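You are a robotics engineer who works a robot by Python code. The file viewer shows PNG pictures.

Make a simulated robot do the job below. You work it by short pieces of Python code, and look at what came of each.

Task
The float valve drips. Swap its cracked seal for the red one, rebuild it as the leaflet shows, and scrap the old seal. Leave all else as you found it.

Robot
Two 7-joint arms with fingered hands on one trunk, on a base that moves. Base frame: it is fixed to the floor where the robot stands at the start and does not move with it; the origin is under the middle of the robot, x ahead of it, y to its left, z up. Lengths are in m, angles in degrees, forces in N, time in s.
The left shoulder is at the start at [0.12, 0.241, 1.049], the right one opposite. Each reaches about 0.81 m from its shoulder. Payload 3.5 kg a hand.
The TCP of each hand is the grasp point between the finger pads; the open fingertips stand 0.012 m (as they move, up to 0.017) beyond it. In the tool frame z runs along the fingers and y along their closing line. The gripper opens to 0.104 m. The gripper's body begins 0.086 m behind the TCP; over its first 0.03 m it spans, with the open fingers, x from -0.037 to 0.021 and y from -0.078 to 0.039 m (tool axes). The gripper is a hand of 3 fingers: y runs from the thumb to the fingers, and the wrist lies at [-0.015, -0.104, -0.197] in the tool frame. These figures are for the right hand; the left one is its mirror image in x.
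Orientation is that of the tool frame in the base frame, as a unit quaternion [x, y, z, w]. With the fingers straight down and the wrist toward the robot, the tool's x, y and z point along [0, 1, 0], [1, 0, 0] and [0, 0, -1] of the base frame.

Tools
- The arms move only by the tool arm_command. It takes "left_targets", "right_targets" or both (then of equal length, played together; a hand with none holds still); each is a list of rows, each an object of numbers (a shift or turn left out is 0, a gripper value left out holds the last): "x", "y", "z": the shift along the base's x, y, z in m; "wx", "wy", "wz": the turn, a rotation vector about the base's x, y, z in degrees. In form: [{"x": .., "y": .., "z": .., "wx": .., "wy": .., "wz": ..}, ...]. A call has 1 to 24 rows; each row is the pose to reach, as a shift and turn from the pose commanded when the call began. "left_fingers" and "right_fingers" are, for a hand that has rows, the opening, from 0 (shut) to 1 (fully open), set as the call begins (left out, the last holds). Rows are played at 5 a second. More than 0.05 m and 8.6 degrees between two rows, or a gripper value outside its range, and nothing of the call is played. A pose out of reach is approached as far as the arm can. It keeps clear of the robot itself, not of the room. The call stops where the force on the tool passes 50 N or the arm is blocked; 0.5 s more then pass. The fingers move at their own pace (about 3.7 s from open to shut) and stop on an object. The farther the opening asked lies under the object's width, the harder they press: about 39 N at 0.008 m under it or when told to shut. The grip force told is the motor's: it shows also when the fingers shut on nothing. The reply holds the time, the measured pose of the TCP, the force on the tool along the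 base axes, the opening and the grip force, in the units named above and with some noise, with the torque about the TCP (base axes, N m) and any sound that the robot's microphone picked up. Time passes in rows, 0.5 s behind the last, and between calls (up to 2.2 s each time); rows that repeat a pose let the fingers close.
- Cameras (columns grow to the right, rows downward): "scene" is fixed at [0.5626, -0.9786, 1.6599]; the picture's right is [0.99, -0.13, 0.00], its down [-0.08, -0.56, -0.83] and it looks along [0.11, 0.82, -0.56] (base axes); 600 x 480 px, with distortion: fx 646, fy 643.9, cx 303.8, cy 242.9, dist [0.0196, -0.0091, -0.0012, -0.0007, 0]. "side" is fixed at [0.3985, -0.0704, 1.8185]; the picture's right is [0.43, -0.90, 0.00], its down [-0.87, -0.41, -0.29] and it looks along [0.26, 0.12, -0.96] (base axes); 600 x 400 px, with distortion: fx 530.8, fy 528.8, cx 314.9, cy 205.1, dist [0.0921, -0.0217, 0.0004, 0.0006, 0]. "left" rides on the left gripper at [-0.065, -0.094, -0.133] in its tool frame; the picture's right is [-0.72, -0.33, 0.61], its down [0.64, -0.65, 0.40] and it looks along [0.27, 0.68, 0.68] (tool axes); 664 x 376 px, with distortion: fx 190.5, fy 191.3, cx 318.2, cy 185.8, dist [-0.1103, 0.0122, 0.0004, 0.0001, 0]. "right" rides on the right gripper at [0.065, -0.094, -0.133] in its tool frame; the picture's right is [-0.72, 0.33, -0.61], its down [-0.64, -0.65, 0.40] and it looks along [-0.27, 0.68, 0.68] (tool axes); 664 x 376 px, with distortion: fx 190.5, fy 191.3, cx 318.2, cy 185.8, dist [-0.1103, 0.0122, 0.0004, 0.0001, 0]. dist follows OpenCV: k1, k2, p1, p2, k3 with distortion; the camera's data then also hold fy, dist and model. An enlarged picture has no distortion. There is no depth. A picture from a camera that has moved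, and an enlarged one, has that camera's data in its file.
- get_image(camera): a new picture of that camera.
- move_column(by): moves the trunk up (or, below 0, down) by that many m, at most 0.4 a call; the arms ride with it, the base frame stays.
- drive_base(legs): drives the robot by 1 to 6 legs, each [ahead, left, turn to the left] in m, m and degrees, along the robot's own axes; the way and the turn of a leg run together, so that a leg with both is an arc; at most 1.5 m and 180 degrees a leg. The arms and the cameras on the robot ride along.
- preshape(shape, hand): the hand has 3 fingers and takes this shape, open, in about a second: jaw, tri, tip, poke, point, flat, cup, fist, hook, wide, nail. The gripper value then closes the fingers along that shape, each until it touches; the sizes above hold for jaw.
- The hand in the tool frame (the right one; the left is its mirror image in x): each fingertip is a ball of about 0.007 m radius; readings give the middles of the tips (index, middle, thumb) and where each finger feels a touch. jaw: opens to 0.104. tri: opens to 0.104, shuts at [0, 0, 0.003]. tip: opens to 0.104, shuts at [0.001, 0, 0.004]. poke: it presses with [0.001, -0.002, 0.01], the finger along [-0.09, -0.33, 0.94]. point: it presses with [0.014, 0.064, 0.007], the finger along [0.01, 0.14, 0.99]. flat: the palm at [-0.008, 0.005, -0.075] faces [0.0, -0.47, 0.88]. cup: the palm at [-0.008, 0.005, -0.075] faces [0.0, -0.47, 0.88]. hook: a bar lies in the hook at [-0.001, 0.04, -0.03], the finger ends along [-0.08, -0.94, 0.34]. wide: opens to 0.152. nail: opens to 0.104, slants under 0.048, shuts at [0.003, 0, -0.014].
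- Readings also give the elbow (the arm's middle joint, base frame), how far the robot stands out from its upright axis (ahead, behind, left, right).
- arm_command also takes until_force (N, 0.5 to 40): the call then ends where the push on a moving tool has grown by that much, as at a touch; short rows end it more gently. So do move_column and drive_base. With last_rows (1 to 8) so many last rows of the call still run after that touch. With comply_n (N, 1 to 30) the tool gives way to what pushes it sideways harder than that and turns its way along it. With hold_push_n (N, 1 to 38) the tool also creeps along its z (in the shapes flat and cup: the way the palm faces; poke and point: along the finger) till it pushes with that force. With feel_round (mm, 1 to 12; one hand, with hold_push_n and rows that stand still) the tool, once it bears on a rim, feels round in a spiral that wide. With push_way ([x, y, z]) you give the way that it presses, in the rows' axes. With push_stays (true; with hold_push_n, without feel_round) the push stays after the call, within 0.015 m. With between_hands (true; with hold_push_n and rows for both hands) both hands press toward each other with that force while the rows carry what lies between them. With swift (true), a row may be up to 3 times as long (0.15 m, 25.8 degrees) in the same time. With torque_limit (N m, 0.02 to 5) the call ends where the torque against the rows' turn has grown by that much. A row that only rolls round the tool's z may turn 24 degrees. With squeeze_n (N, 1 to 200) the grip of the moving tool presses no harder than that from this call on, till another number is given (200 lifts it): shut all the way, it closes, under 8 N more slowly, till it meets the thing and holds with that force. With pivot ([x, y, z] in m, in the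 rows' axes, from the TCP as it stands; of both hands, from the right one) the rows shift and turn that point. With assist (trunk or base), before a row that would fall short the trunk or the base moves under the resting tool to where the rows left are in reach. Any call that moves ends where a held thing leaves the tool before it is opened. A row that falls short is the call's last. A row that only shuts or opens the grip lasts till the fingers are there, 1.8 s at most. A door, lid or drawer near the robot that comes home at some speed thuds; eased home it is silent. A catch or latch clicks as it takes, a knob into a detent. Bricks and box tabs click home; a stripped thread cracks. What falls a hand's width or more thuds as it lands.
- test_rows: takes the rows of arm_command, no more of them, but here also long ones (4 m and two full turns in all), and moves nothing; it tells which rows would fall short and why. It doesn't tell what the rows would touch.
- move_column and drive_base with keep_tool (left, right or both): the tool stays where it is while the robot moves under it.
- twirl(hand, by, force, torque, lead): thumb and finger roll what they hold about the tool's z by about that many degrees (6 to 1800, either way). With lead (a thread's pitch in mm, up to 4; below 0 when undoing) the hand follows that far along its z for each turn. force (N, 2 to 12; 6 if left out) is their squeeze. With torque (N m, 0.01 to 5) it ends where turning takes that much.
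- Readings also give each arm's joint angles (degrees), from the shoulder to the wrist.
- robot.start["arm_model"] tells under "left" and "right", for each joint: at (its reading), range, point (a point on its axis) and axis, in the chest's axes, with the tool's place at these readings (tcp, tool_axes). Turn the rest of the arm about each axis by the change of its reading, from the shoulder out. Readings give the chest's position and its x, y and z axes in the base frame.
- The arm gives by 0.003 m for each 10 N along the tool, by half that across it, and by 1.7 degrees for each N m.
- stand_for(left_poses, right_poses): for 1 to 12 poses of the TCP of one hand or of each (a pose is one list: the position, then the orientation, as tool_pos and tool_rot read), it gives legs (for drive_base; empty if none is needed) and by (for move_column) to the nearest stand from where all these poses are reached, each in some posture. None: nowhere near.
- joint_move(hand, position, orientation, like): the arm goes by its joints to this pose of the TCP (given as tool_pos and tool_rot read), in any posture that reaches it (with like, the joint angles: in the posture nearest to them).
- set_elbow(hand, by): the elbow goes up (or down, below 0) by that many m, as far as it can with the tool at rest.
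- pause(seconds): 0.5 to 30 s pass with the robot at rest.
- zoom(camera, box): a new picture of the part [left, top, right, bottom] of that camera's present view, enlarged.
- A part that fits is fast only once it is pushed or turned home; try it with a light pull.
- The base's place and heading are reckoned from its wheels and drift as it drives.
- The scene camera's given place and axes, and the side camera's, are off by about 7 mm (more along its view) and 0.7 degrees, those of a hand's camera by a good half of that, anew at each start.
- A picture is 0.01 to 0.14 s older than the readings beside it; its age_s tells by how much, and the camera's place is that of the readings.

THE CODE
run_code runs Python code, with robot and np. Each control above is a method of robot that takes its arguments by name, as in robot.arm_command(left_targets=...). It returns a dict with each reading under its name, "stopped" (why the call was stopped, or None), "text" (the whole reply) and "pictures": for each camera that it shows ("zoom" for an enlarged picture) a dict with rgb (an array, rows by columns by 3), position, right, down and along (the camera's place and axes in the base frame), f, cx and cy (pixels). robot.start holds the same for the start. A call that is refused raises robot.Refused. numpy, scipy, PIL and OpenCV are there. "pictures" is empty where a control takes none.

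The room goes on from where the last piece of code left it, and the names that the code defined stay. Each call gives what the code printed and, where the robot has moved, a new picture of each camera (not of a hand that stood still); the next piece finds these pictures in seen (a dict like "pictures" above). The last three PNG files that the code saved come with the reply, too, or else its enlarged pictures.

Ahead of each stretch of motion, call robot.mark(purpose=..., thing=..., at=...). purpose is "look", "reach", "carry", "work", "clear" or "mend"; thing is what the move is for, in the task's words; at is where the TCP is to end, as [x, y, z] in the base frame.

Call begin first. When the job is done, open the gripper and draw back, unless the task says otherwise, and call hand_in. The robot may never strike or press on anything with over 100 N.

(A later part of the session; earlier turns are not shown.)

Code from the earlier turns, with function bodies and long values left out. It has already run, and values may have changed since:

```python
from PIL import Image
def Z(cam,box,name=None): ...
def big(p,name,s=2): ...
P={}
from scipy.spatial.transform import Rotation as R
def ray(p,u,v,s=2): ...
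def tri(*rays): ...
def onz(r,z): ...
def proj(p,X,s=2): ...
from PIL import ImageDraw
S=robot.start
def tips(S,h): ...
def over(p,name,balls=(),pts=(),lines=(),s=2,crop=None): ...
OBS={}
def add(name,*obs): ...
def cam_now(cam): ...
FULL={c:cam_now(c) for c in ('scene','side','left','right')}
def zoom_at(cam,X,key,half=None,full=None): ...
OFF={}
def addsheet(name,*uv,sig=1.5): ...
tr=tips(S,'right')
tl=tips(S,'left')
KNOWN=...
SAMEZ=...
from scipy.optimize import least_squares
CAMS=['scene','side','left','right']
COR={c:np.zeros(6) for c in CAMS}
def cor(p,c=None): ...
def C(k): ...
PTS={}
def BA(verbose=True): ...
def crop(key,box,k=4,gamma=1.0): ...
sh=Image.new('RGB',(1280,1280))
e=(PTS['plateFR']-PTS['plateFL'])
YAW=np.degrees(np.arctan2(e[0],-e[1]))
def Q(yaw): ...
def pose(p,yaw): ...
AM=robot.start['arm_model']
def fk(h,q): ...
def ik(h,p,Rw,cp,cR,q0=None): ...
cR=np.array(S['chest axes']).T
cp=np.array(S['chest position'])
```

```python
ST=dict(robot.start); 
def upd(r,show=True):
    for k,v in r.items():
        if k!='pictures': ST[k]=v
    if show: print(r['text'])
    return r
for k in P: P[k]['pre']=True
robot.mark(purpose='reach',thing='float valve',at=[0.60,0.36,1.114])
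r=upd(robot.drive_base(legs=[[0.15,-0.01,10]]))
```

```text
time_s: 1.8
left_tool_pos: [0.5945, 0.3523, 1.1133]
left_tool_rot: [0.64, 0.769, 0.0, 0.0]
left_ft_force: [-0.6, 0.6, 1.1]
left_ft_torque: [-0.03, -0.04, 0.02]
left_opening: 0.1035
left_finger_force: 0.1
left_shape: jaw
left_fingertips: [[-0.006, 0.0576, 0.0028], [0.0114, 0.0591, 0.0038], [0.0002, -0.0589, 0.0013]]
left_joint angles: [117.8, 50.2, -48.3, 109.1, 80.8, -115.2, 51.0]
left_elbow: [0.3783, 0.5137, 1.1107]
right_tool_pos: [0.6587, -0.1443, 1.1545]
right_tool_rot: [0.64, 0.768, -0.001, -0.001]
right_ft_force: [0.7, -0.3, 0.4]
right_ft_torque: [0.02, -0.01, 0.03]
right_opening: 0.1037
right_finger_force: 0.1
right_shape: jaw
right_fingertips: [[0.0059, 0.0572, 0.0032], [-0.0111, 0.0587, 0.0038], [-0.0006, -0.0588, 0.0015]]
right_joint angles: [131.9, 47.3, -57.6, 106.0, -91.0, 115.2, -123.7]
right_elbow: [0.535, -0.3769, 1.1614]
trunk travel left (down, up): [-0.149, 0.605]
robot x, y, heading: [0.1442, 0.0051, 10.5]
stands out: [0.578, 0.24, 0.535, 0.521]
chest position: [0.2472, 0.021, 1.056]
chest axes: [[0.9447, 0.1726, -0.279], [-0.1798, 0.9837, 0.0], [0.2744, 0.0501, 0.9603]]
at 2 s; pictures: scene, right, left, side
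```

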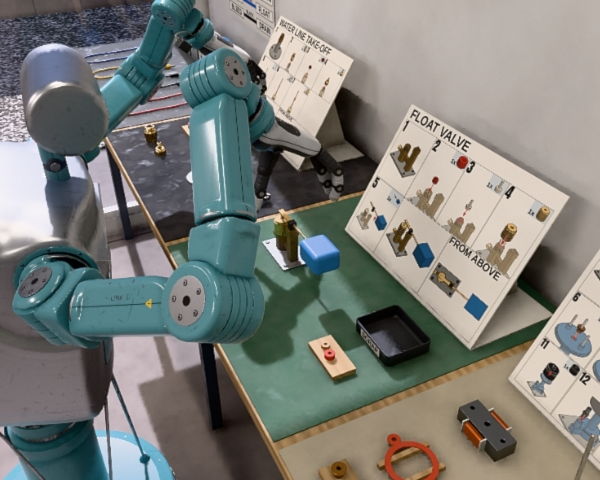

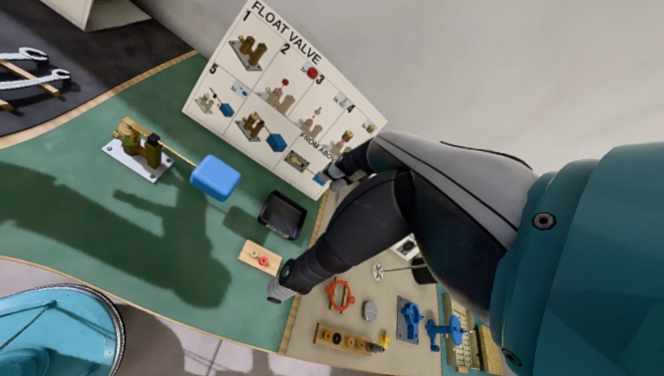

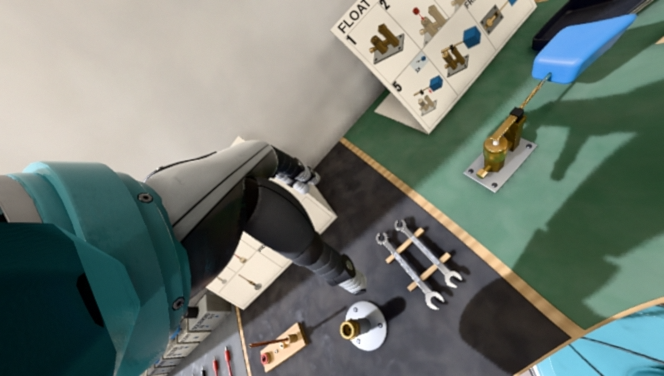

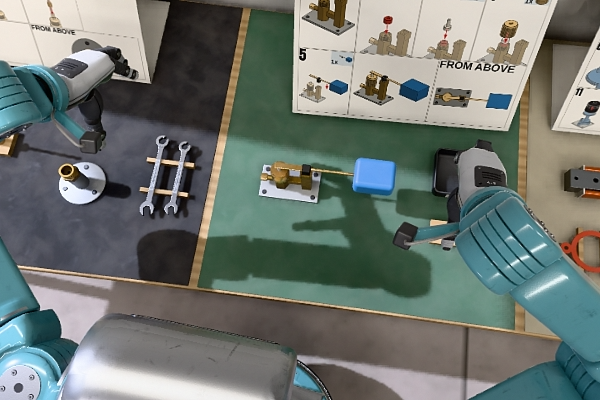

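```python
def zat(cam,X,key,half=None):
    f=dict(cam_now(cam)); f['cam']=cam
    return zoom_at(cam,X,key,half,full=cor(f))
def sheet(items,name='a.png',w=80,k=3,cols=5,gamma=.8):
    global TILES,TW,TK,TC
    TILES=[];TW=w;TK=k;TC=cols; T=w*k
    sh=Image.new('RGB',(cols*T,((len(items)+cols-1)//cols)*T)); 
    for i,(key,n) in enumerate(items):
        X=PTS[n] if isinstance(n,str) else n
        u,v=np.round(proj(C(key),X)).astype(int)
        t=crop(key,(u-w//2,v-w//2,u+w//2,v+w//2),k,gamma); d=ImageDraw.Draw(t); d.text((3,3),f"{key} {n if isinstance(n,str) else ''}",fill=(255,255,0)); d.rectangle([0,0,T-1,T-1],outline=(255,255,255))
        sh.paste(t,((i%cols)*T,(i//cols)*T)); TILES.append((key,n,u-w//2,v-w//2))
    sh.save(name)
def pick(*uv,sig=1.5):
    T=TW*TK
    for u,v in uv:
        key,n,u0,v0=TILES[int(v//T)*TC+int(u//T)]; a=u0+((u%T)+.5)/TK-.5; b=v0+((v%T)+.5)/TK-.5
        if isinstance(n,str): add(n,(key,a,b,sig))
        else: KNOWN.append((key,a,b,sig,np.array(n)))
VC=np.array([.672,.11,.91])
zat('left',VC,'l1'); zat('right',VC,'r1',64); zat('right',PTS['seal'],'r1b'); zat('left',PTS['leafLi'],'l1l'); zat('right',PTS['leafLi'],'r1l'); zat('left',PTS['matFL'],'l1m')
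sheet([('l1',n) for n in ('plateFL','plateFR','plateBL','tipF','tipB','blkFL','rimFL')]+[('l1l','leafLi'),('l1m','matFL'),('r1l','leafLi')]+[('r1',n) for n in ('plateFL','plateFR','tipB','blkFR','rimFR')]+[('r1b',n) for n in ('brdBL','brdBR','brdFL','seal','rest')])
big(P['l1'],'b.png');big(P['r1'],'c.png')
```

```text
at 2 s; pictures: a.png, b.png, c.png
```

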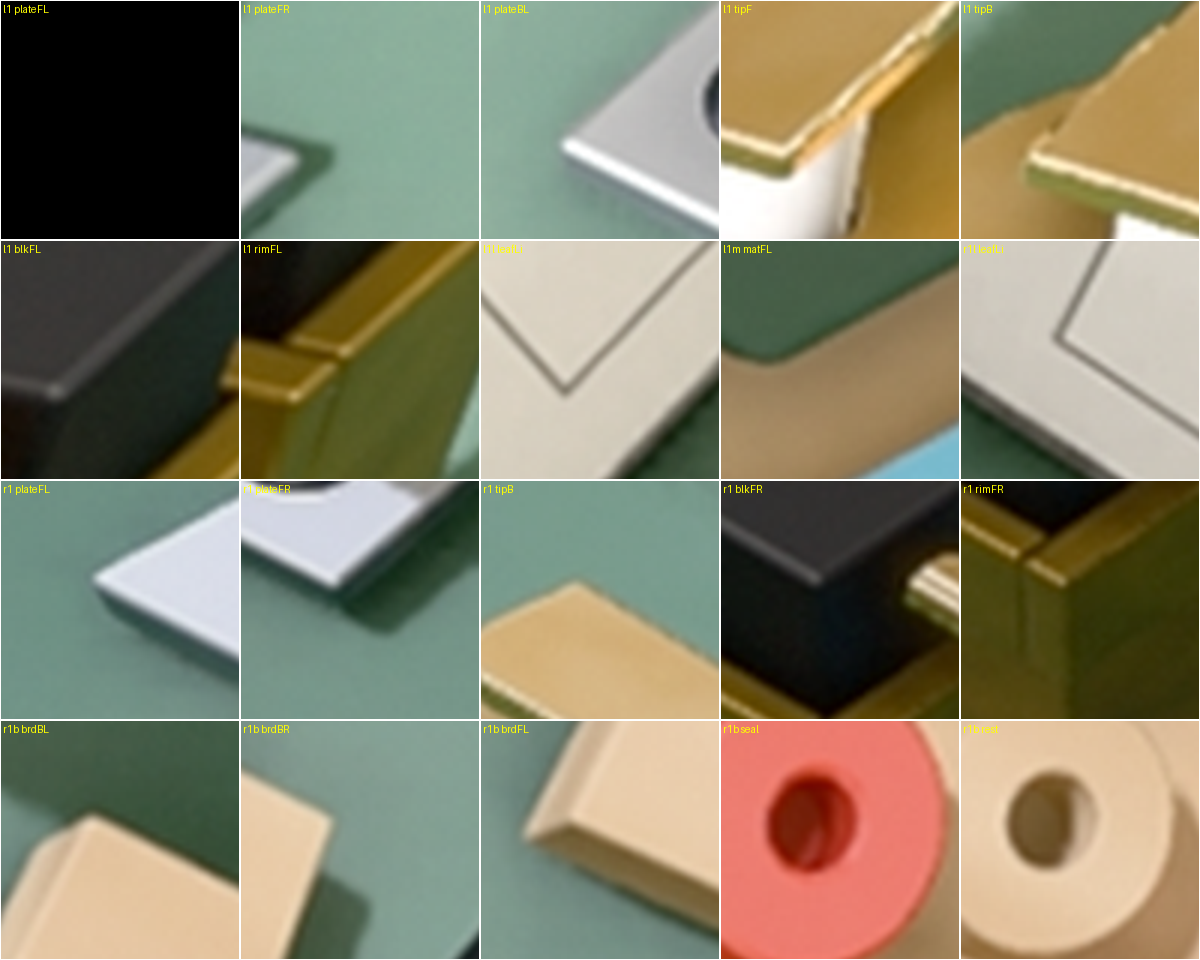

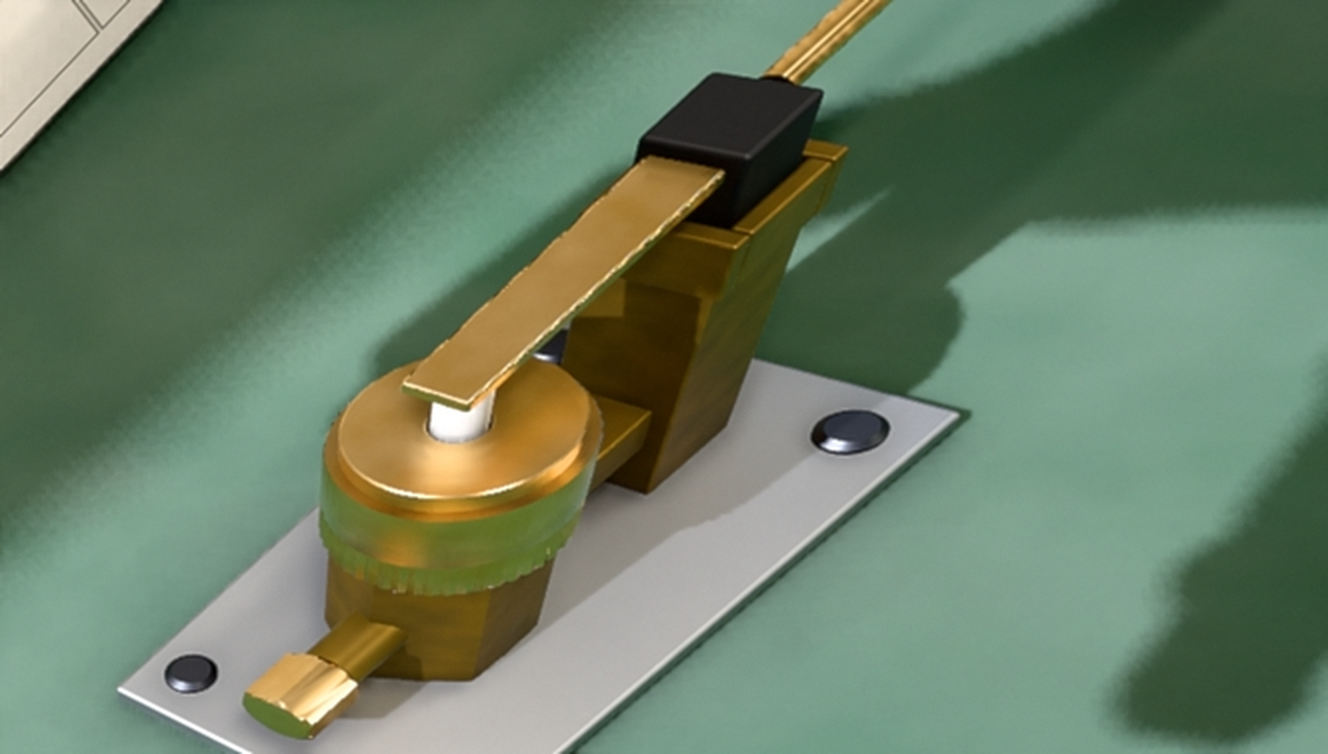

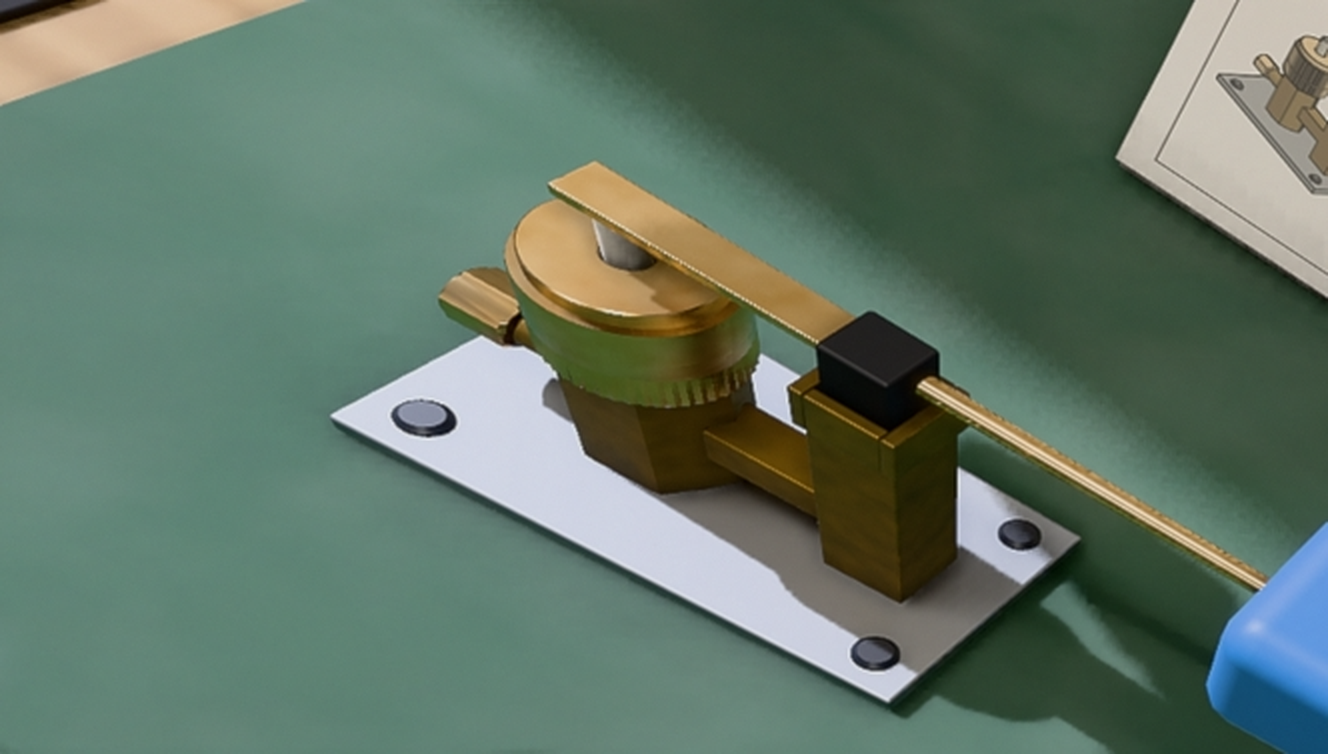

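```python
pick((298,158),(563,146),(788,154),(1026,155),(58,395),(296,400),(565,394),(1058,339),(93,578),(336,586),(577,580),(820,583),(1063,583),(93,814),(333,821),(571,821),(813,821),(1052,820))
pick((768,368),sig=4)
DR=np.zeros(3)
def drift(X,d): return R.from_rotvec([0,0,d[2]]).apply(X)+[d[0],d[1],0]
def cor(p,c=None,d=None):
    c=COR[p['cam']] if c is None else c; d=DR if d is None else d
    M=np.array([p['right'],p['down'],p['along']]).T
    U,_,Vt=np.linalg.svd(M); M=U@Vt
    q=dict(p); q['position']=np.array(p['position'])+M@c[:3]; M2=M@R.from_rotvec(c[3:]).as_matrix()
    if p.get('pre') and p['cam'] in('left','right'):
        q['position']=drift(q['position'],d); M2=R.from_rotvec([0,0,d[2]]).as_matrix()@M2
    q['right'],q['down'],q['along']=M2.T; return q
def BA(verbose=True):
    global DR
    names=[n for n in OBS if len(OBS[n])>=2]
    x0=np.concatenate([COR[c] for c in CAMS]+[tri(*[ray(C(a),u,v) for a,u,v,s in OBS[n]])[0] for n in names]+[DR])
    keys={o[0] for n in names for o in OBS[n]}|{k[0] for k in KNOWN}
    def res(x,lab=False):
        cc={c:x[6*i:6*i+6] for i,c in enumerate(CAMS)}; X={n:x[24+3*i:27+3*i] for i,n in enumerate(names)}; d=x[-3:]
        Qc={k:cor(P[k],cc[P[k]['cam']],d) for k in keys}; r=[];L=[]
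        for n in names:
            for a,u,v,s in OBS[n]:
                dist=np.linalg.norm(X[n]-Qc[a]['position']); se=np.hypot(s,(0.00015*2*Qc[a]['f']/dist if P[a]['cam'] in('left','right') else 0))
                r.append((proj(Qc[a],X[n])-[u,v])/se);L.append((n,a,se))
        for a,u,v,s,Xk in KNOWN: r.append((proj(Qc[a],drift(Xk,d) if P[a].get('pre') else Xk)-[u,v])/s);L.append(('tip',a,s))
        if lab: return [(l[:2],np.round(q*l[2],1)) for l,q in zip(L,r) if np.abs(q).max()>2]
        for a,b in SAMEZ:
            if a in X and b in X: r.append([(X[a][2]-X[b][2])/0.0002])
        for c in CAMS:
            k=1 if c in('scene','side') else .55
            r.append(cc[c]/(k*np.array([.005,.005,.012,.008,.008,.008])))
        r.append(d/[.005,.005,.01])
        return np.concatenate(r)
    sol=least_squares(res,x0,loss='soft_l1',f_scale=2,x_scale=0.001); x=sol.x; DR=x[-3:]
    sd=np.sqrt(np.diag(np.linalg.pinv(sol.jac.T@sol.jac)))
    for i,c in enumerate(CAMS): COR[c]=x[6*i:6*i+6]; print(c,COR[c][:3]*1000,np.degrees(COR[c][3:]))
    for i,n in enumerate(names):
        PTS[n]=x[24+3*i:27+3*i]
        if verbose is True or (verbose and n in verbose): print(n,PTS[n],np.round(sd[24+3*i:27+3*i]*1000,1))
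    print('cost',sol.cost,'drift',DR); 
    for q in res(x,True): print(q)
BA()
BLK=np.mean([PTS[n] for n in ('blkFL','blkFR','blkBR','blkBL')],0)
e=(PTS['plateFR']-PTS['plateFL']); YAW=np.degrees(np.arctan2(e[0],-e[1])); print(BLK,YAW)
N=np.array([np.cos(np.radians(YAW)),np.sin(np.radians(YAW)),0]); L=np.array([-N[1],N[0],0]); UP=np.array([0,0,1.])
def circ(c,r,z=None):
    c=np.array(c,float).copy()
    if z is not None: c[2]=z
    return [c+r*np.array([np.cos(t),np.sin(t),0]) for t in np.linspace(0,2*np.pi,60)]
print(tri(ray(C('l1'),460,424),ray(C('r1'),627,252),ray(C('s_valve'),387,218),ray(C('t_valve'),415,282)))
AX=BLK+.045*L; print(AX)
for k,n in (('l1','a.png'),('r1','b.png'),('s_valve','c.png')):
    over(C(k),n,lines=[circ(AX,.015,.9455),circ(AX,.004,.9455),circ(AX,.017,.941),circ(AX,.017,.912)])
```

```text
scene [-2.5184  0.6083 12.5266] [-0.8936  0.0148  0.8495]
side [-6.9885  0.2307 -6.1797] [-0.0915 -0.0208  0.2065]
left [-4.5706  0.6592 -4.004 ] [0.0773 0.1002 0.4288]
right [1.8979 2.551  8.8486] [-0.3906 -0.1108 -0.3464]
screwFL [0.6356 0.1561 0.8692] [0.6 0.5 0.9]
screwFR [0.6637 0.0683 0.8692] [0.5 0.4 0.9]
plateFL [0.6246 0.1626 0.8663] [0.5 0.5 0.9]
plateFR [0.6586 0.0566 0.8663] [0.5 0.4 0.9]
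tipF [0.6605 0.1396 0.9565] [0.5 0.4 0.8]
tipB [0.6694 0.1426 0.9566] [0.5 0.4 0.8]
blkFL [0.6734 0.0931 0.9591] [0.5 0.4 0.8]
blkFR [0.6774 0.0804 0.9592] [0.5 0.4 0.8]
blkBR [0.6899 0.0844 0.9593] [0.5 0.4 0.8]
blkBL [0.6859 0.0972 0.9591] [0.5 0.4 0.8]
postFRbot [0.6761 0.0777 0.8671] [0.6 0.4 1. ]
brdBL [ 0.7171 -0.1492  0.8719] [0.6 0.5 0.8]
brdBR [ 0.7442 -0.2345  0.8719] [0.7 0.6 0.8]
brdFR [ 0.7028 -0.248   0.8719] [0.6 0.6 0.8]
brdFL [ 0.6754 -0.1624  0.8718] [0.6 0.5 0.8]
seal [ 0.7058 -0.2027  0.8817] [0.6 0.6 0.8]
rest [ 0.7032 -0.1773  0.8789] [0.6 0.5 0.8]
plateBL [0.6846 0.1819 0.8663] [0.6 0.4 0.9]
screwBR [0.7074 0.082  0.8692] [0.6 0.4 0.9]
matFL [0.424  0.1846 0.862 ] [0.5 0.6 0.9]
matFR [ 0.5955 -0.3529  0.8619] [0.7 0.8 0.9]
leafLi [0.8137 0.1732 0.8727] [0.8 0.4 1. ]
leafRi [ 0.9471 -0.2064  0.8727] [0.9 0.7 1. ]
leafL [0.8072 0.1807 0.8668] [0.8 0.5 1.1]
leafR [ 0.9471 -0.2161  0.8669] [1.  0.7 1.1]
rimFL [0.6688 0.0955 0.9438] [0.5 0.4 0.8]
rimFR [0.6749 0.076  0.9437] [0.5 0.4 0.8]
cost 33.551890297157044 drift [-0.0002  0.0018  0.0007]
[0.6816 0.0888 0.9592] 17.76942613476764
(array([0.6669, 0.1347, 0.9391]), [0.0003, 0.0003, 0.0003, 0.0001])
[0.6679 0.1316 0.9592]
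at 2 s; pictures: a.png, b.png, c.png
```

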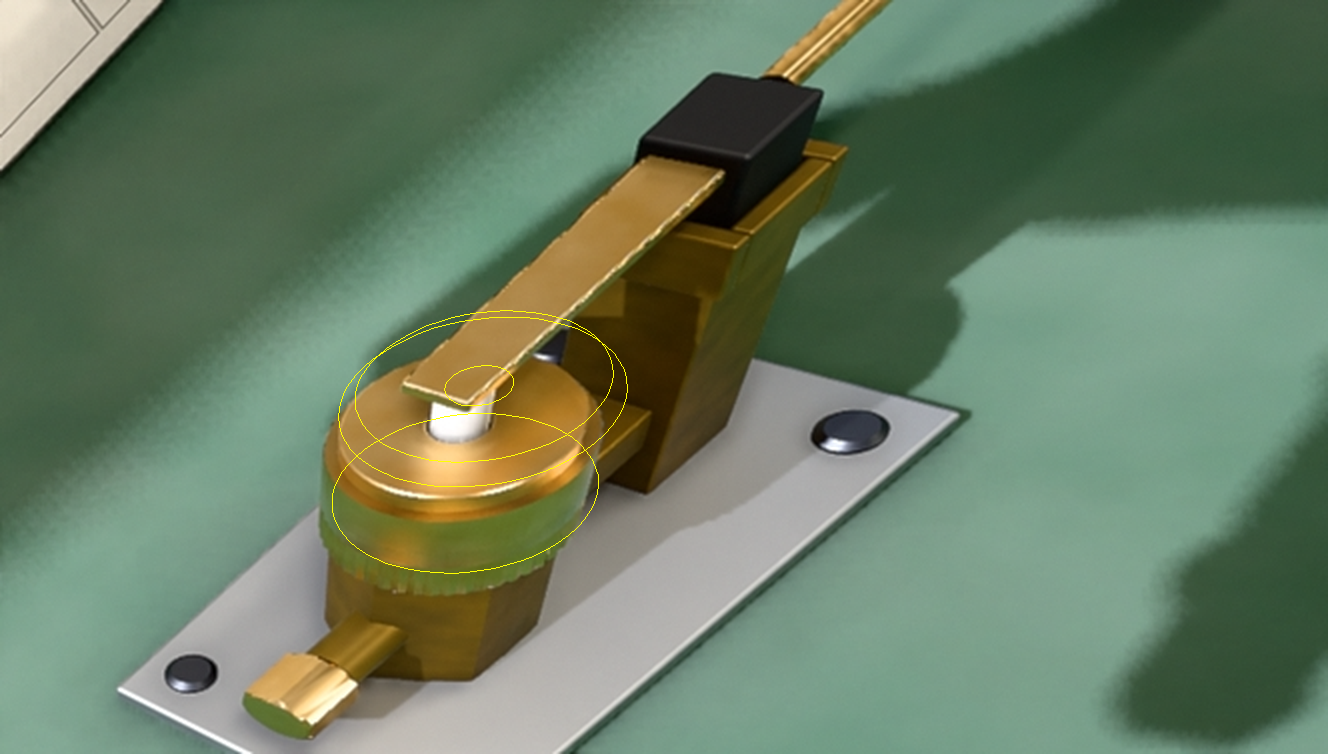

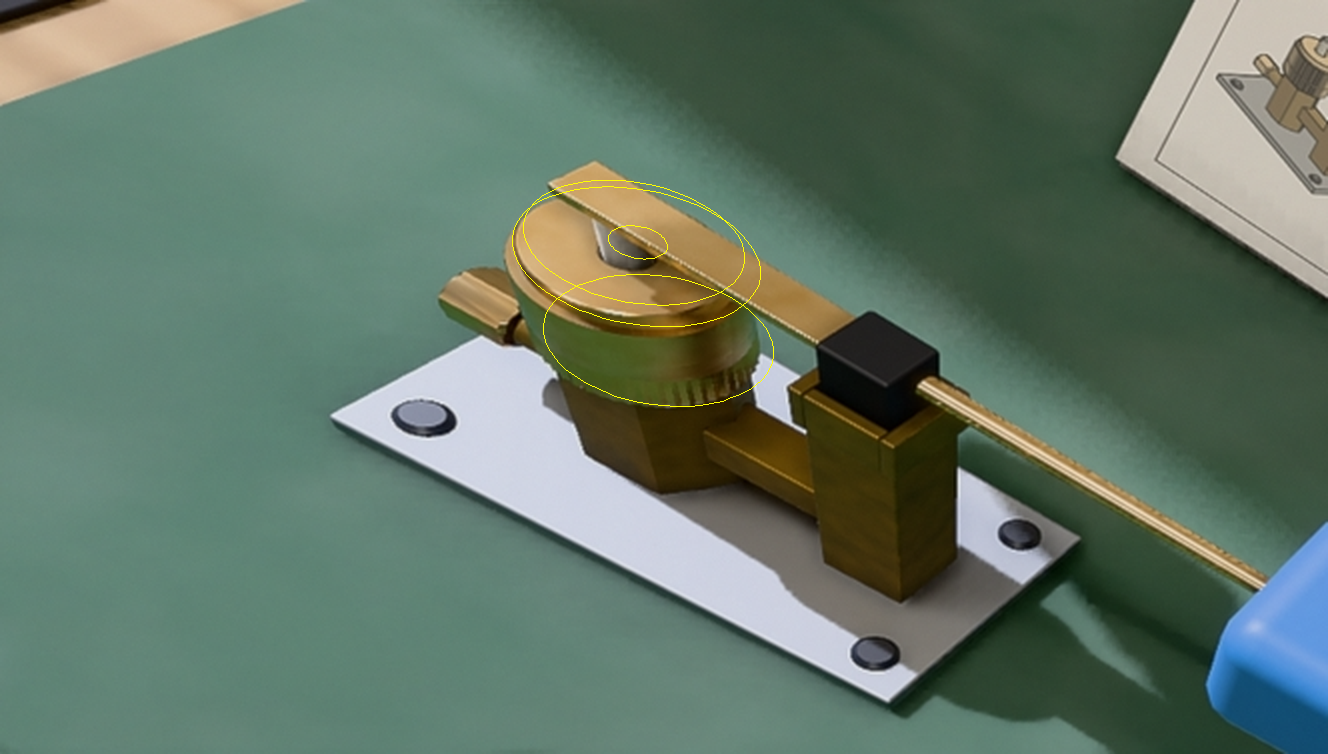

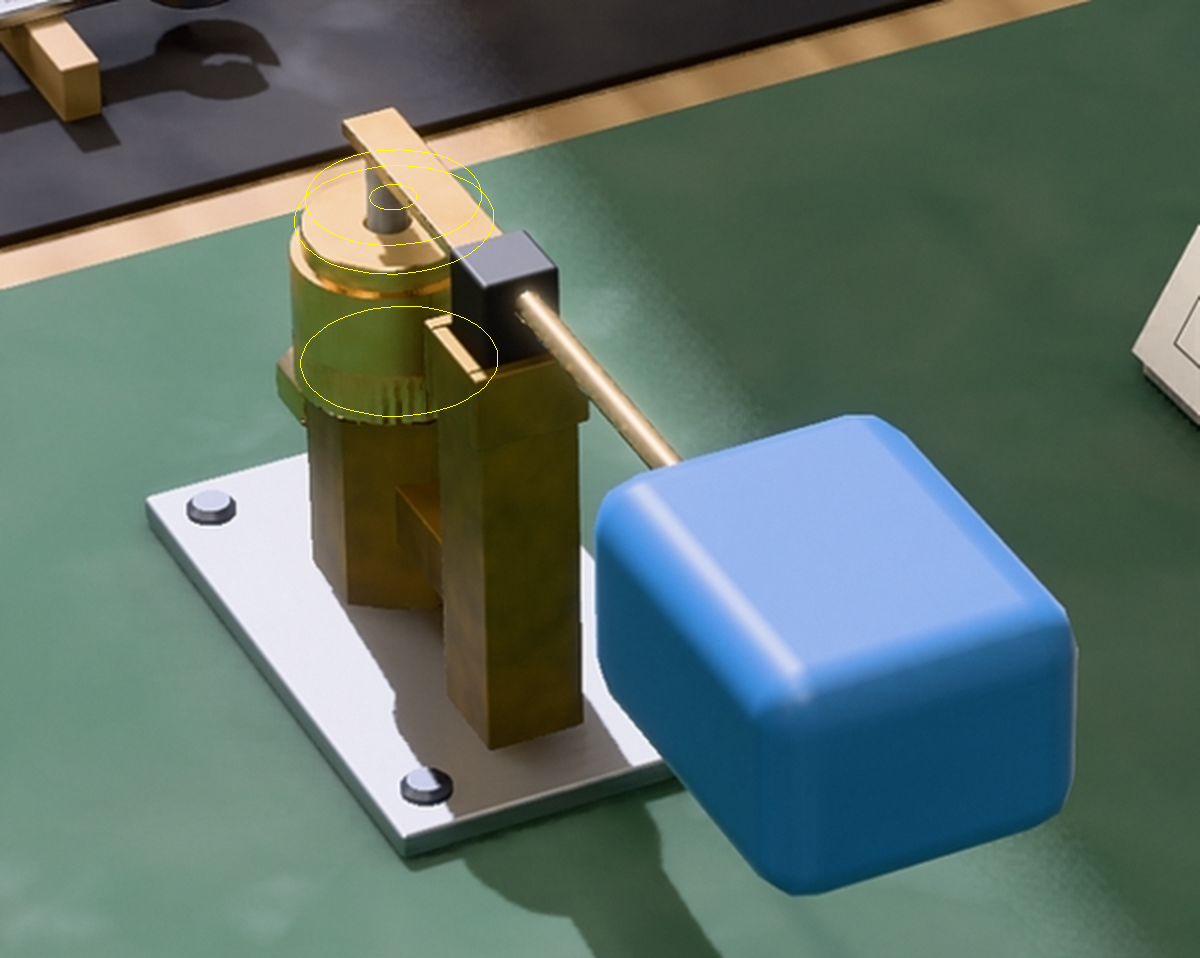

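```python
AX=np.array([.6669,.1346,0])
from scipy.interpolate import PchipInterpolator
def cur(h): return np.array(ST[h+'_tool_pos'],float),R.from_quat(ST[h+'_tool_rot'])
CMD={h:cur(h) for h in('left','right')}
def at(p,z): return np.array([p[0],p[1],z],float)
def rows(h,way,rot=None,step=.03,n=None,ease=True,frac=1.0):
    p0,r0=CMD[h]; W=np.array([p0]+[np.array(w,float) for w in way]); s=np.r_[0,np.cumsum(np.maximum(np.linalg.norm(np.diff(W,axis=0),axis=1),1e-6))]
    rv=((rot*r0.inv()).as_rotvec(degrees=True) if rot is not None else np.zeros(3))
    if n is None: n=int(min(24,max(2,np.ceil(s[-1]/step),np.ceil(np.linalg.norm(rv)/frac/6))))
    t=np.arange(1,n+1)/n
    if ease: t=.5*t+.5*(3*t*t-2*t**3)
    f=PchipInterpolator(s/s[-1],W)
    return [dict(zip(('x','y','z','wx','wy','wz'),map(float,np.r_[f(a)-p0,rv*min(1,a/frac)]))) for a in t]
def brief(r,h):
    keep=[l for l in r['text'].split('\n') if not l.startswith(('right_' if h=='left' else 'left_','trunk','robot x','stands','chest axes'))]
    print('\n'.join(keep)); print('stopped:',r['stopped'],'\n')
def go(h,way,rot=None,fingers=None,step=.03,n=None,ease=True,hold=0,frac=1.0,**kw):
    rw=rows(h,way,rot,step,n,ease,frac); rw+= [rw[-1]]*hold
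    a={h+'_targets':rw}; 
    if fingers is not None: a[h+'_fingers']=fingers
    r=upd(robot.arm_command(**a,**kw),False); brief(r,h)
    tgt=(np.array(way[-1],float),rot if rot is not None else CMD[h][1])
    if r['stopped'] or 'hold_push_n' in kw or 'comply_n' in kw: CMD[h]=(cur(h)[0],tgt[1] if 'comply_n' not in kw and rot is None else cur(h)[1])
    else: CMD[h]=tgt
    print('err mm',np.round((cur(h)[0]-tgt[0])*1000,1),'deg',np.round((cur(h)[1]*tgt[1].inv()).as_rotvec(degrees=True),2))
    return r
def test(h,way,rot=None,**k): print(robot.test_rows(**{h+'_targets':rows(h,way,rot,**k)})['text'])
def mark(pu,th,p): robot.mark(purpose=pu,thing=th,at=[round(float(v),4) for v in p])
GB=at(BLK-.0027*L,.9555)
way=[at(GB+[-.012,.035,0],1.02),at(GB,.982)]
test('left',way,Q(YAW))
mark('reach','float arm',GB)
r=go('left',way,Q(YAW),fingers=.32,frac=.85)
```

```text
every row is in reach
left fingertips at the last pose, as now bent (base frame): [[0.739, 0.099, 0.979], [0.735, 0.115, 0.978], [0.626, 0.069, 0.98]]
time_s: 4.5
left_tool_pos: [0.6833, 0.0875, 0.9828]
left_tool_rot: [0.59, 0.808, 0.001, -0.001]
left_ft_force: [0.0, 0.9, 0.8]
left_ft_torque: [0.03, -0.02, -0.03]
left_opening: 0.0314
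left_finger_force: 0.0
left_shape: jaw
left_fingertips: [[-0.0064, 0.0227, 0.0042], [0.0117, 0.0228, 0.0039], [-0.0007, -0.0242, 0.0028]]
left_joint angles: [125.8, 10.1, -87.6, 98.0, 73.0, -96.2, 93.1]
left_elbow: [0.4948, 0.3388, 1.1582]
left joints allow a turn about the tool's z of: [150.0, -80.0]
chest position: [0.2459, 0.0199, 1.0579]
stopped: None 

err mm [0.9 1.3 0.8] deg [ 0.16  0.03 -0.04]
at 5 s; pictures: scene, left, side
```

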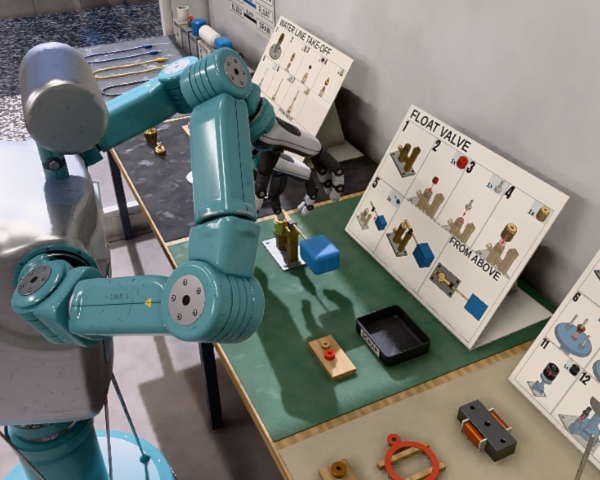

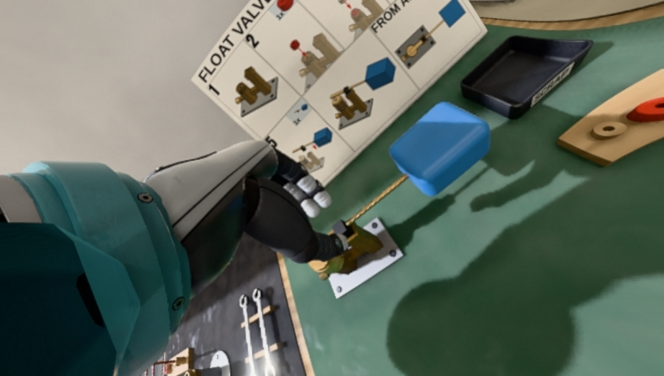

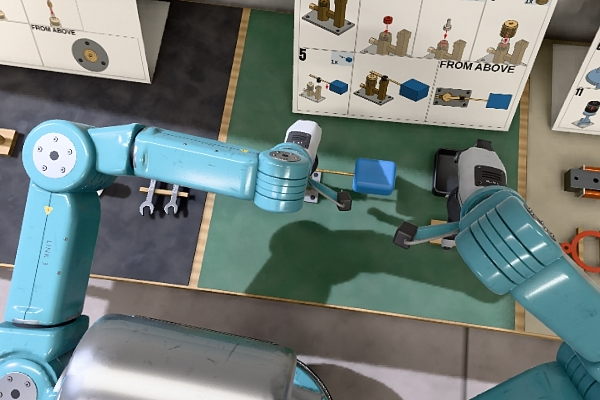

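```python
X=at(BLK,.96)
zat('left',X,'l2',90); zat('right',X,'r2'); zat('scene',X,'s2')
tl=tips(ST,'left')
for k,n in (('l2','a.png'),('r2','b.png'),('s2','c.png')):
    over(C(k),n,balls=[(t,.007) for t in tl],pts=[PTS[q] for q in ('blkFL','blkFR','blkBR','blkBL','plateFL','plateFR','rimFR')])
    print(k,[proj(C(k),t) for t in tl])
print(P['l2']['position'], cur('left')[0]+cur('left')[1].apply([-0.065,-0.094,-0.133]))
print(robot.get_image(camera='left').keys())
```

```text
l2 [array([551.6341, 162.0387]), array([461.8065, 236.8107]), array([651.4608, 458.6231])]
r2 [array([913.8892, 311.0821]), array([803.4866, 238.5314]), array([639.9483, 433.2722])]
s2 [array([749.9711, 373.8904]), array([702.4891, 319.7244]), array([473.7403, 420.2504])]
[ 0.613  -0.0017  1.1149] [ 0.6136 -0.0034  1.1156]
dict_keys(['stopped', 'text', 'taken', 'pictures'])
at 5 s; pictures: a.png, b.png, c.png
```

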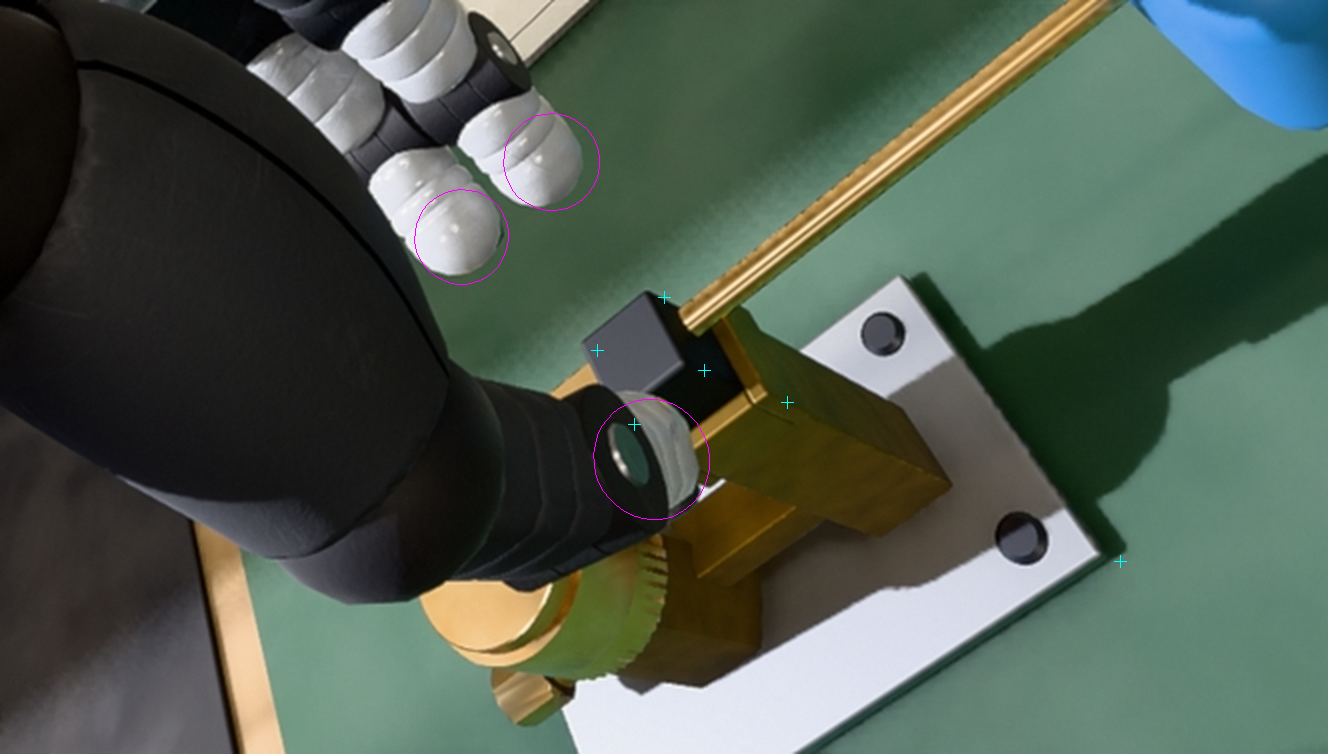

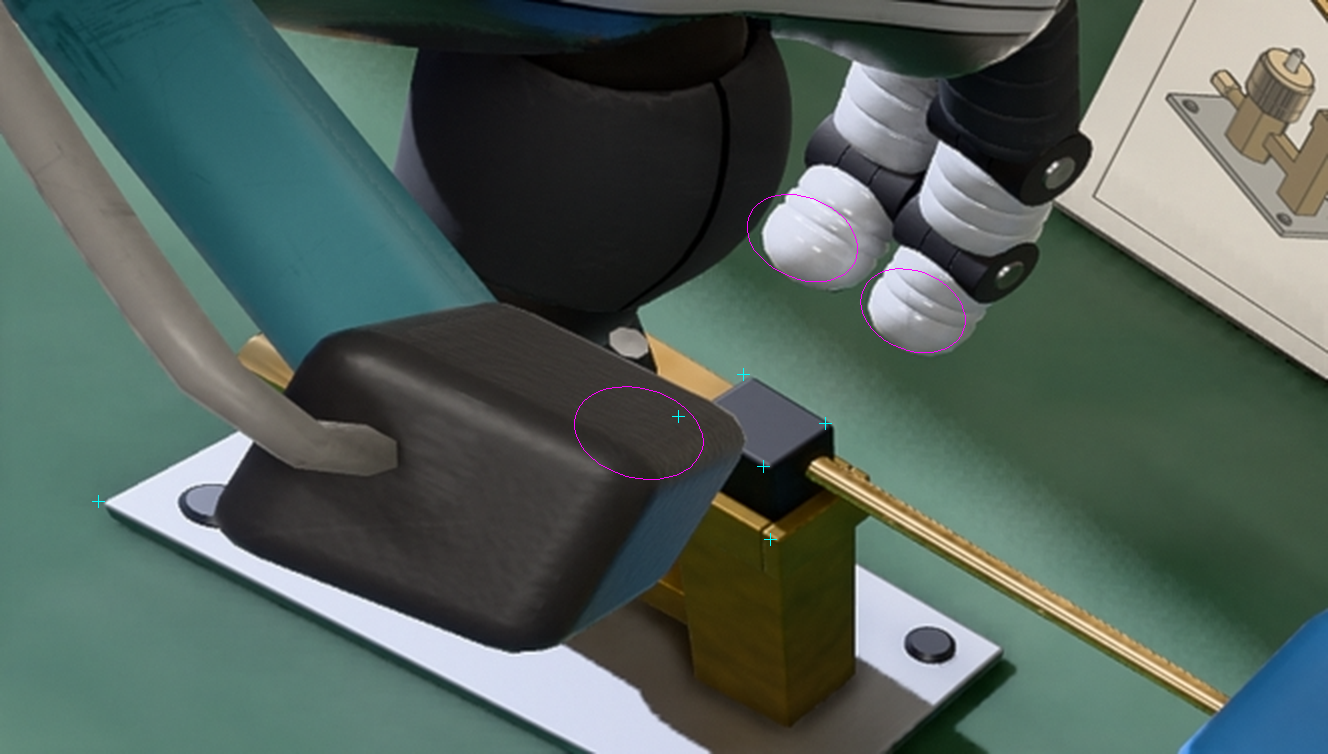

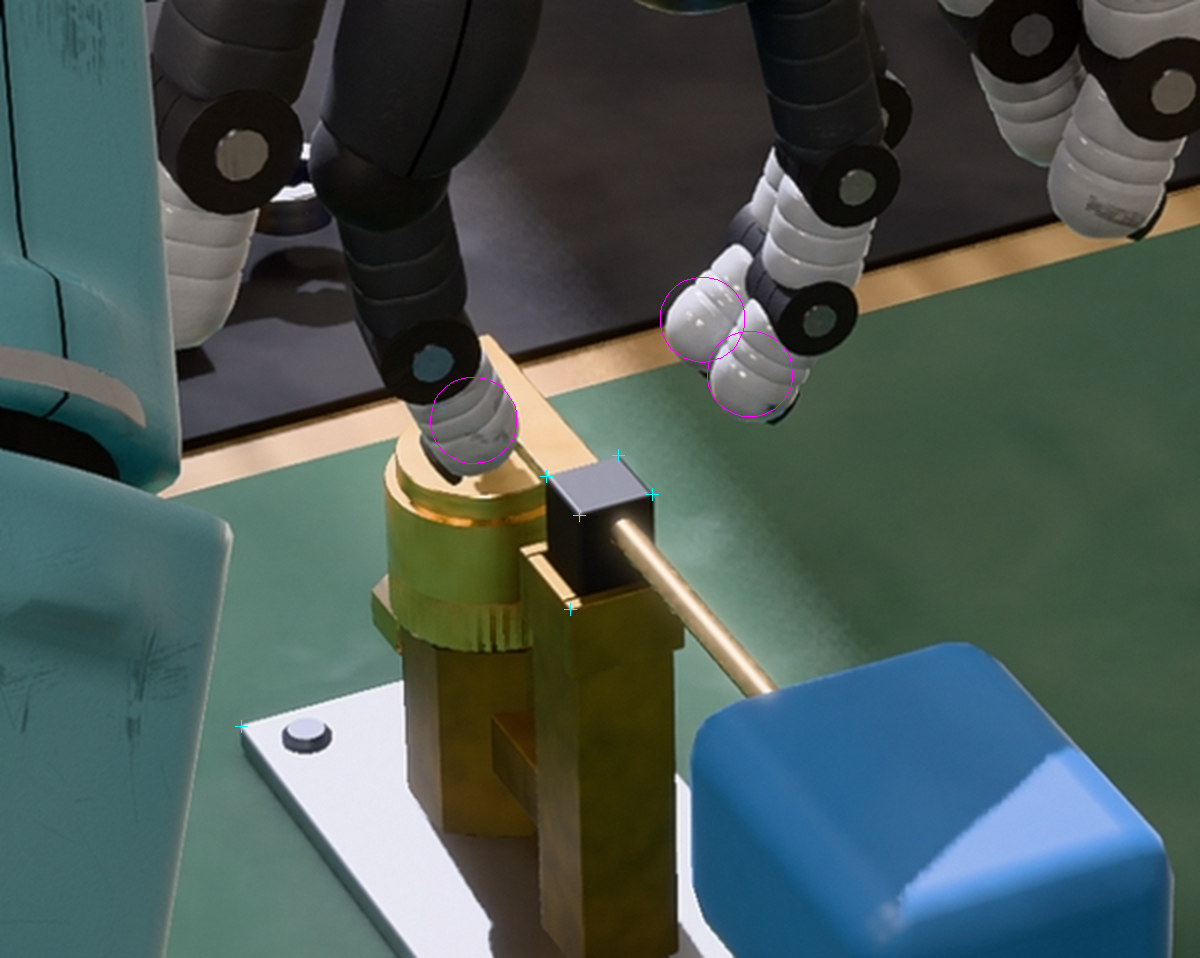

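```python
def camM(p):
    M=np.array([p['right'],p['down'],p['along']]).T; U,_,Vt=np.linalg.svd(M); return U@Vt
MNT={}
for h in('left','right'):
    p=robot.start['pictures'][h]; r0=R.from_quat(robot.start[h+'_tool_rot'])
    MNT[h]=(r0.inv().apply(p['position']-np.array(robot.start[h+'_tool_pos'])), r0.as_matrix().T@camM(p)); print(h,MNT[h][0],'\n',MNT[h][1].T)
def tcp_of(p,h):
    r=R.from_matrix(camM(p)@MNT[h][1].T); return p['position']-r.apply(MNT[h][0]),r
for k,h in(('l_valve','left'),('l1','left'),('l2','left'),('r_valve','right'),('r1','right'),('r2','right')):
    a,b=tcp_of(P[k],h); print(k,a,b.as_quat())
for i in range(3):
    a,b=tcp_of(cam_now('left'),'left'); print(a,b.as_quat())
print(ST['text'])
```

```text
left [-0.0653 -0.0956 -0.1329] 
 [[-0.721  -0.3228  0.6131]
 [ 0.6379 -0.6549  0.4053]
 [ 0.2707  0.6833  0.6781]]
right [ 0.0647 -0.094  -0.1321] 
 [[-0.7168  0.327  -0.6158]
 [-0.6428 -0.6522  0.4019]
 [-0.2702  0.6839  0.6777]]
l_valve [0.5034 0.2644 1.1137] [ 0.7081  0.7061 -0.     -0.    ]
l1 [0.5962 0.3532 1.1134] [ 0.6419  0.7668  0.0002 -0.0008]
l2 [0.6847 0.0897 0.9824] [ 0.5915  0.8063  0.0016 -0.0006]
r_valve [ 0.4777 -0.2361  1.1551] [ 0.7071  0.7071  0.001  -0.001 ]
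r1 [ 0.6593 -0.144   1.1548] [ 0.6419  0.7668  0.0013 -0.0016]
r2 [ 0.6612 -0.144   1.1551] [ 0.6412  0.7674  0.0005 -0.0015]
[0.6847 0.0897 0.9824] [ 0.5915  0.8063  0.0016 -0.0006]
[0.6847 0.0897 0.9824] [ 0.5915  0.8063  0.0016 -0.0006]
[0.6847 0.0897 0.9824] [ 0.5915  0.8063  0.0016 -0.0006]
time_s: 4.5
left_tool_pos: [0.6833, 0.0875, 0.9828]
left_tool_rot: [0.59, 0.808, 0.001, -0.001]
left_ft_force: [0.0, 0.9, 0.8]
left_ft_torque: [0.03, -0.02, -0.03]
left_opening: 0.0314
left_finger_force: 0.0
left_shape: jaw
left_fingertips: [[-0.0064, 0.0227, 0.0042], [0.0117, 0.0228, 0.0039], [-0.0007, -0.0242, 0.0028]]
left_joint angles: [125.8, 10.1, -87.6, 98.0, 73.0, -96.2, 93.1]
left_elbow: [0.4948, 0.3388, 1.1582]
right_tool_pos: [0.6609, -0.1436, 1.155]
right_tool_rot: [0.64, 0.768, -0.001, -0.001]
right_ft_force: [0.7, 0.0, 0.0]
right_ft_torque: [0.01, 0.02, -0.01]
right_opening: 0.1037
right_finger_force: 0.1
right_shape: jaw
right_fingertips: [[0.0059, 0.0572, 0.0032], [-0.0111, 0.0587, 0.0038], [-0.0006, -0.0588, 0.0015]]
right_joint angles: [131.4, 47.5, -57.7, 106.4, -91.2, 114.8, -123.7]
right_elbow: [0.5364, -0.3798, 1.1615]
left joints allow a turn about the tool's z of: [150.0, -80.0]
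trunk travel left (down, up): [-0.149, 0.605]
robot x, y, heading: [0.1446, 0.0051, 10.5]
stands out: [0.601, 0.24, 0.316, 0.522]
chest position: [0.2459, 0.0199, 1.0579]
chest axes: [[0.9455, 0.1729, -0.2761], [-0.1799, 0.9837, -0.0001], [0.2716, 0.0497, 0.9611]]
at 5 s; pictures: none, as the robot has not moved
```

```python
print(r['pictures'].keys())
for h in r['pictures']:
    if h in('left','right'):
        p=r['pictures'][h]; a,b=cur(h); print(h,b.inv().apply(p['position']-a),(b.as_matrix().T@camM(p)).T, p['position'], seen[h]['position'] if h in seen else None)
def fkw(h,S):
    a,b,_=fk(h,S[h+'_joint angles']); cR=np.array(S['chest axes']).T; return np.array(S['chest position'])+cR@a,R.from_matrix(cR@b)
for h in('left','right'):
    for s_ in (robot.start,ST):
        a,b=fkw(h,s_); print(h,a,b.as_quat(),s_[h+'_tool_pos'],s_[h+'_tool_rot'])
sheet([('l2',tl[0]),('l2',tl[1]),('r2',tl[0]),('r2',tl[1]),('s2',tl[0]),('s2',tl[1]),('s2',tl[2]),('l2','blkFR'),('r2','blkFR')],w=140,k=3,cols=3)
```

```text
dict_keys([])
left [0.5024 0.2636 1.1132] [0.7064 0.7078 0.0003 0.0001] [0.5034, 0.2644, 1.1137] [0.708, 0.706, 0.0, 0.0]
left [0.6826 0.0867 0.9828] [ 0.5896  0.8077  0.0016 -0.0001] [0.6833, 0.0875, 0.9828] [0.59, 0.808, 0.001, -0.001]
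right [ 0.4777 -0.2376  1.1544] [ 0.7072  0.707  -0.0006 -0.0004] [0.4777, -0.2361, 1.1551] [0.707, 0.707, 0.001, -0.001]
right [ 0.6606 -0.1448  1.1556] [0.6398 0.7685 0.0001 0.0007] [0.6609, -0.1436, 1.155] [0.64, 0.768, -0.001, -0.001]
at 5 s; pictures: a.png
```

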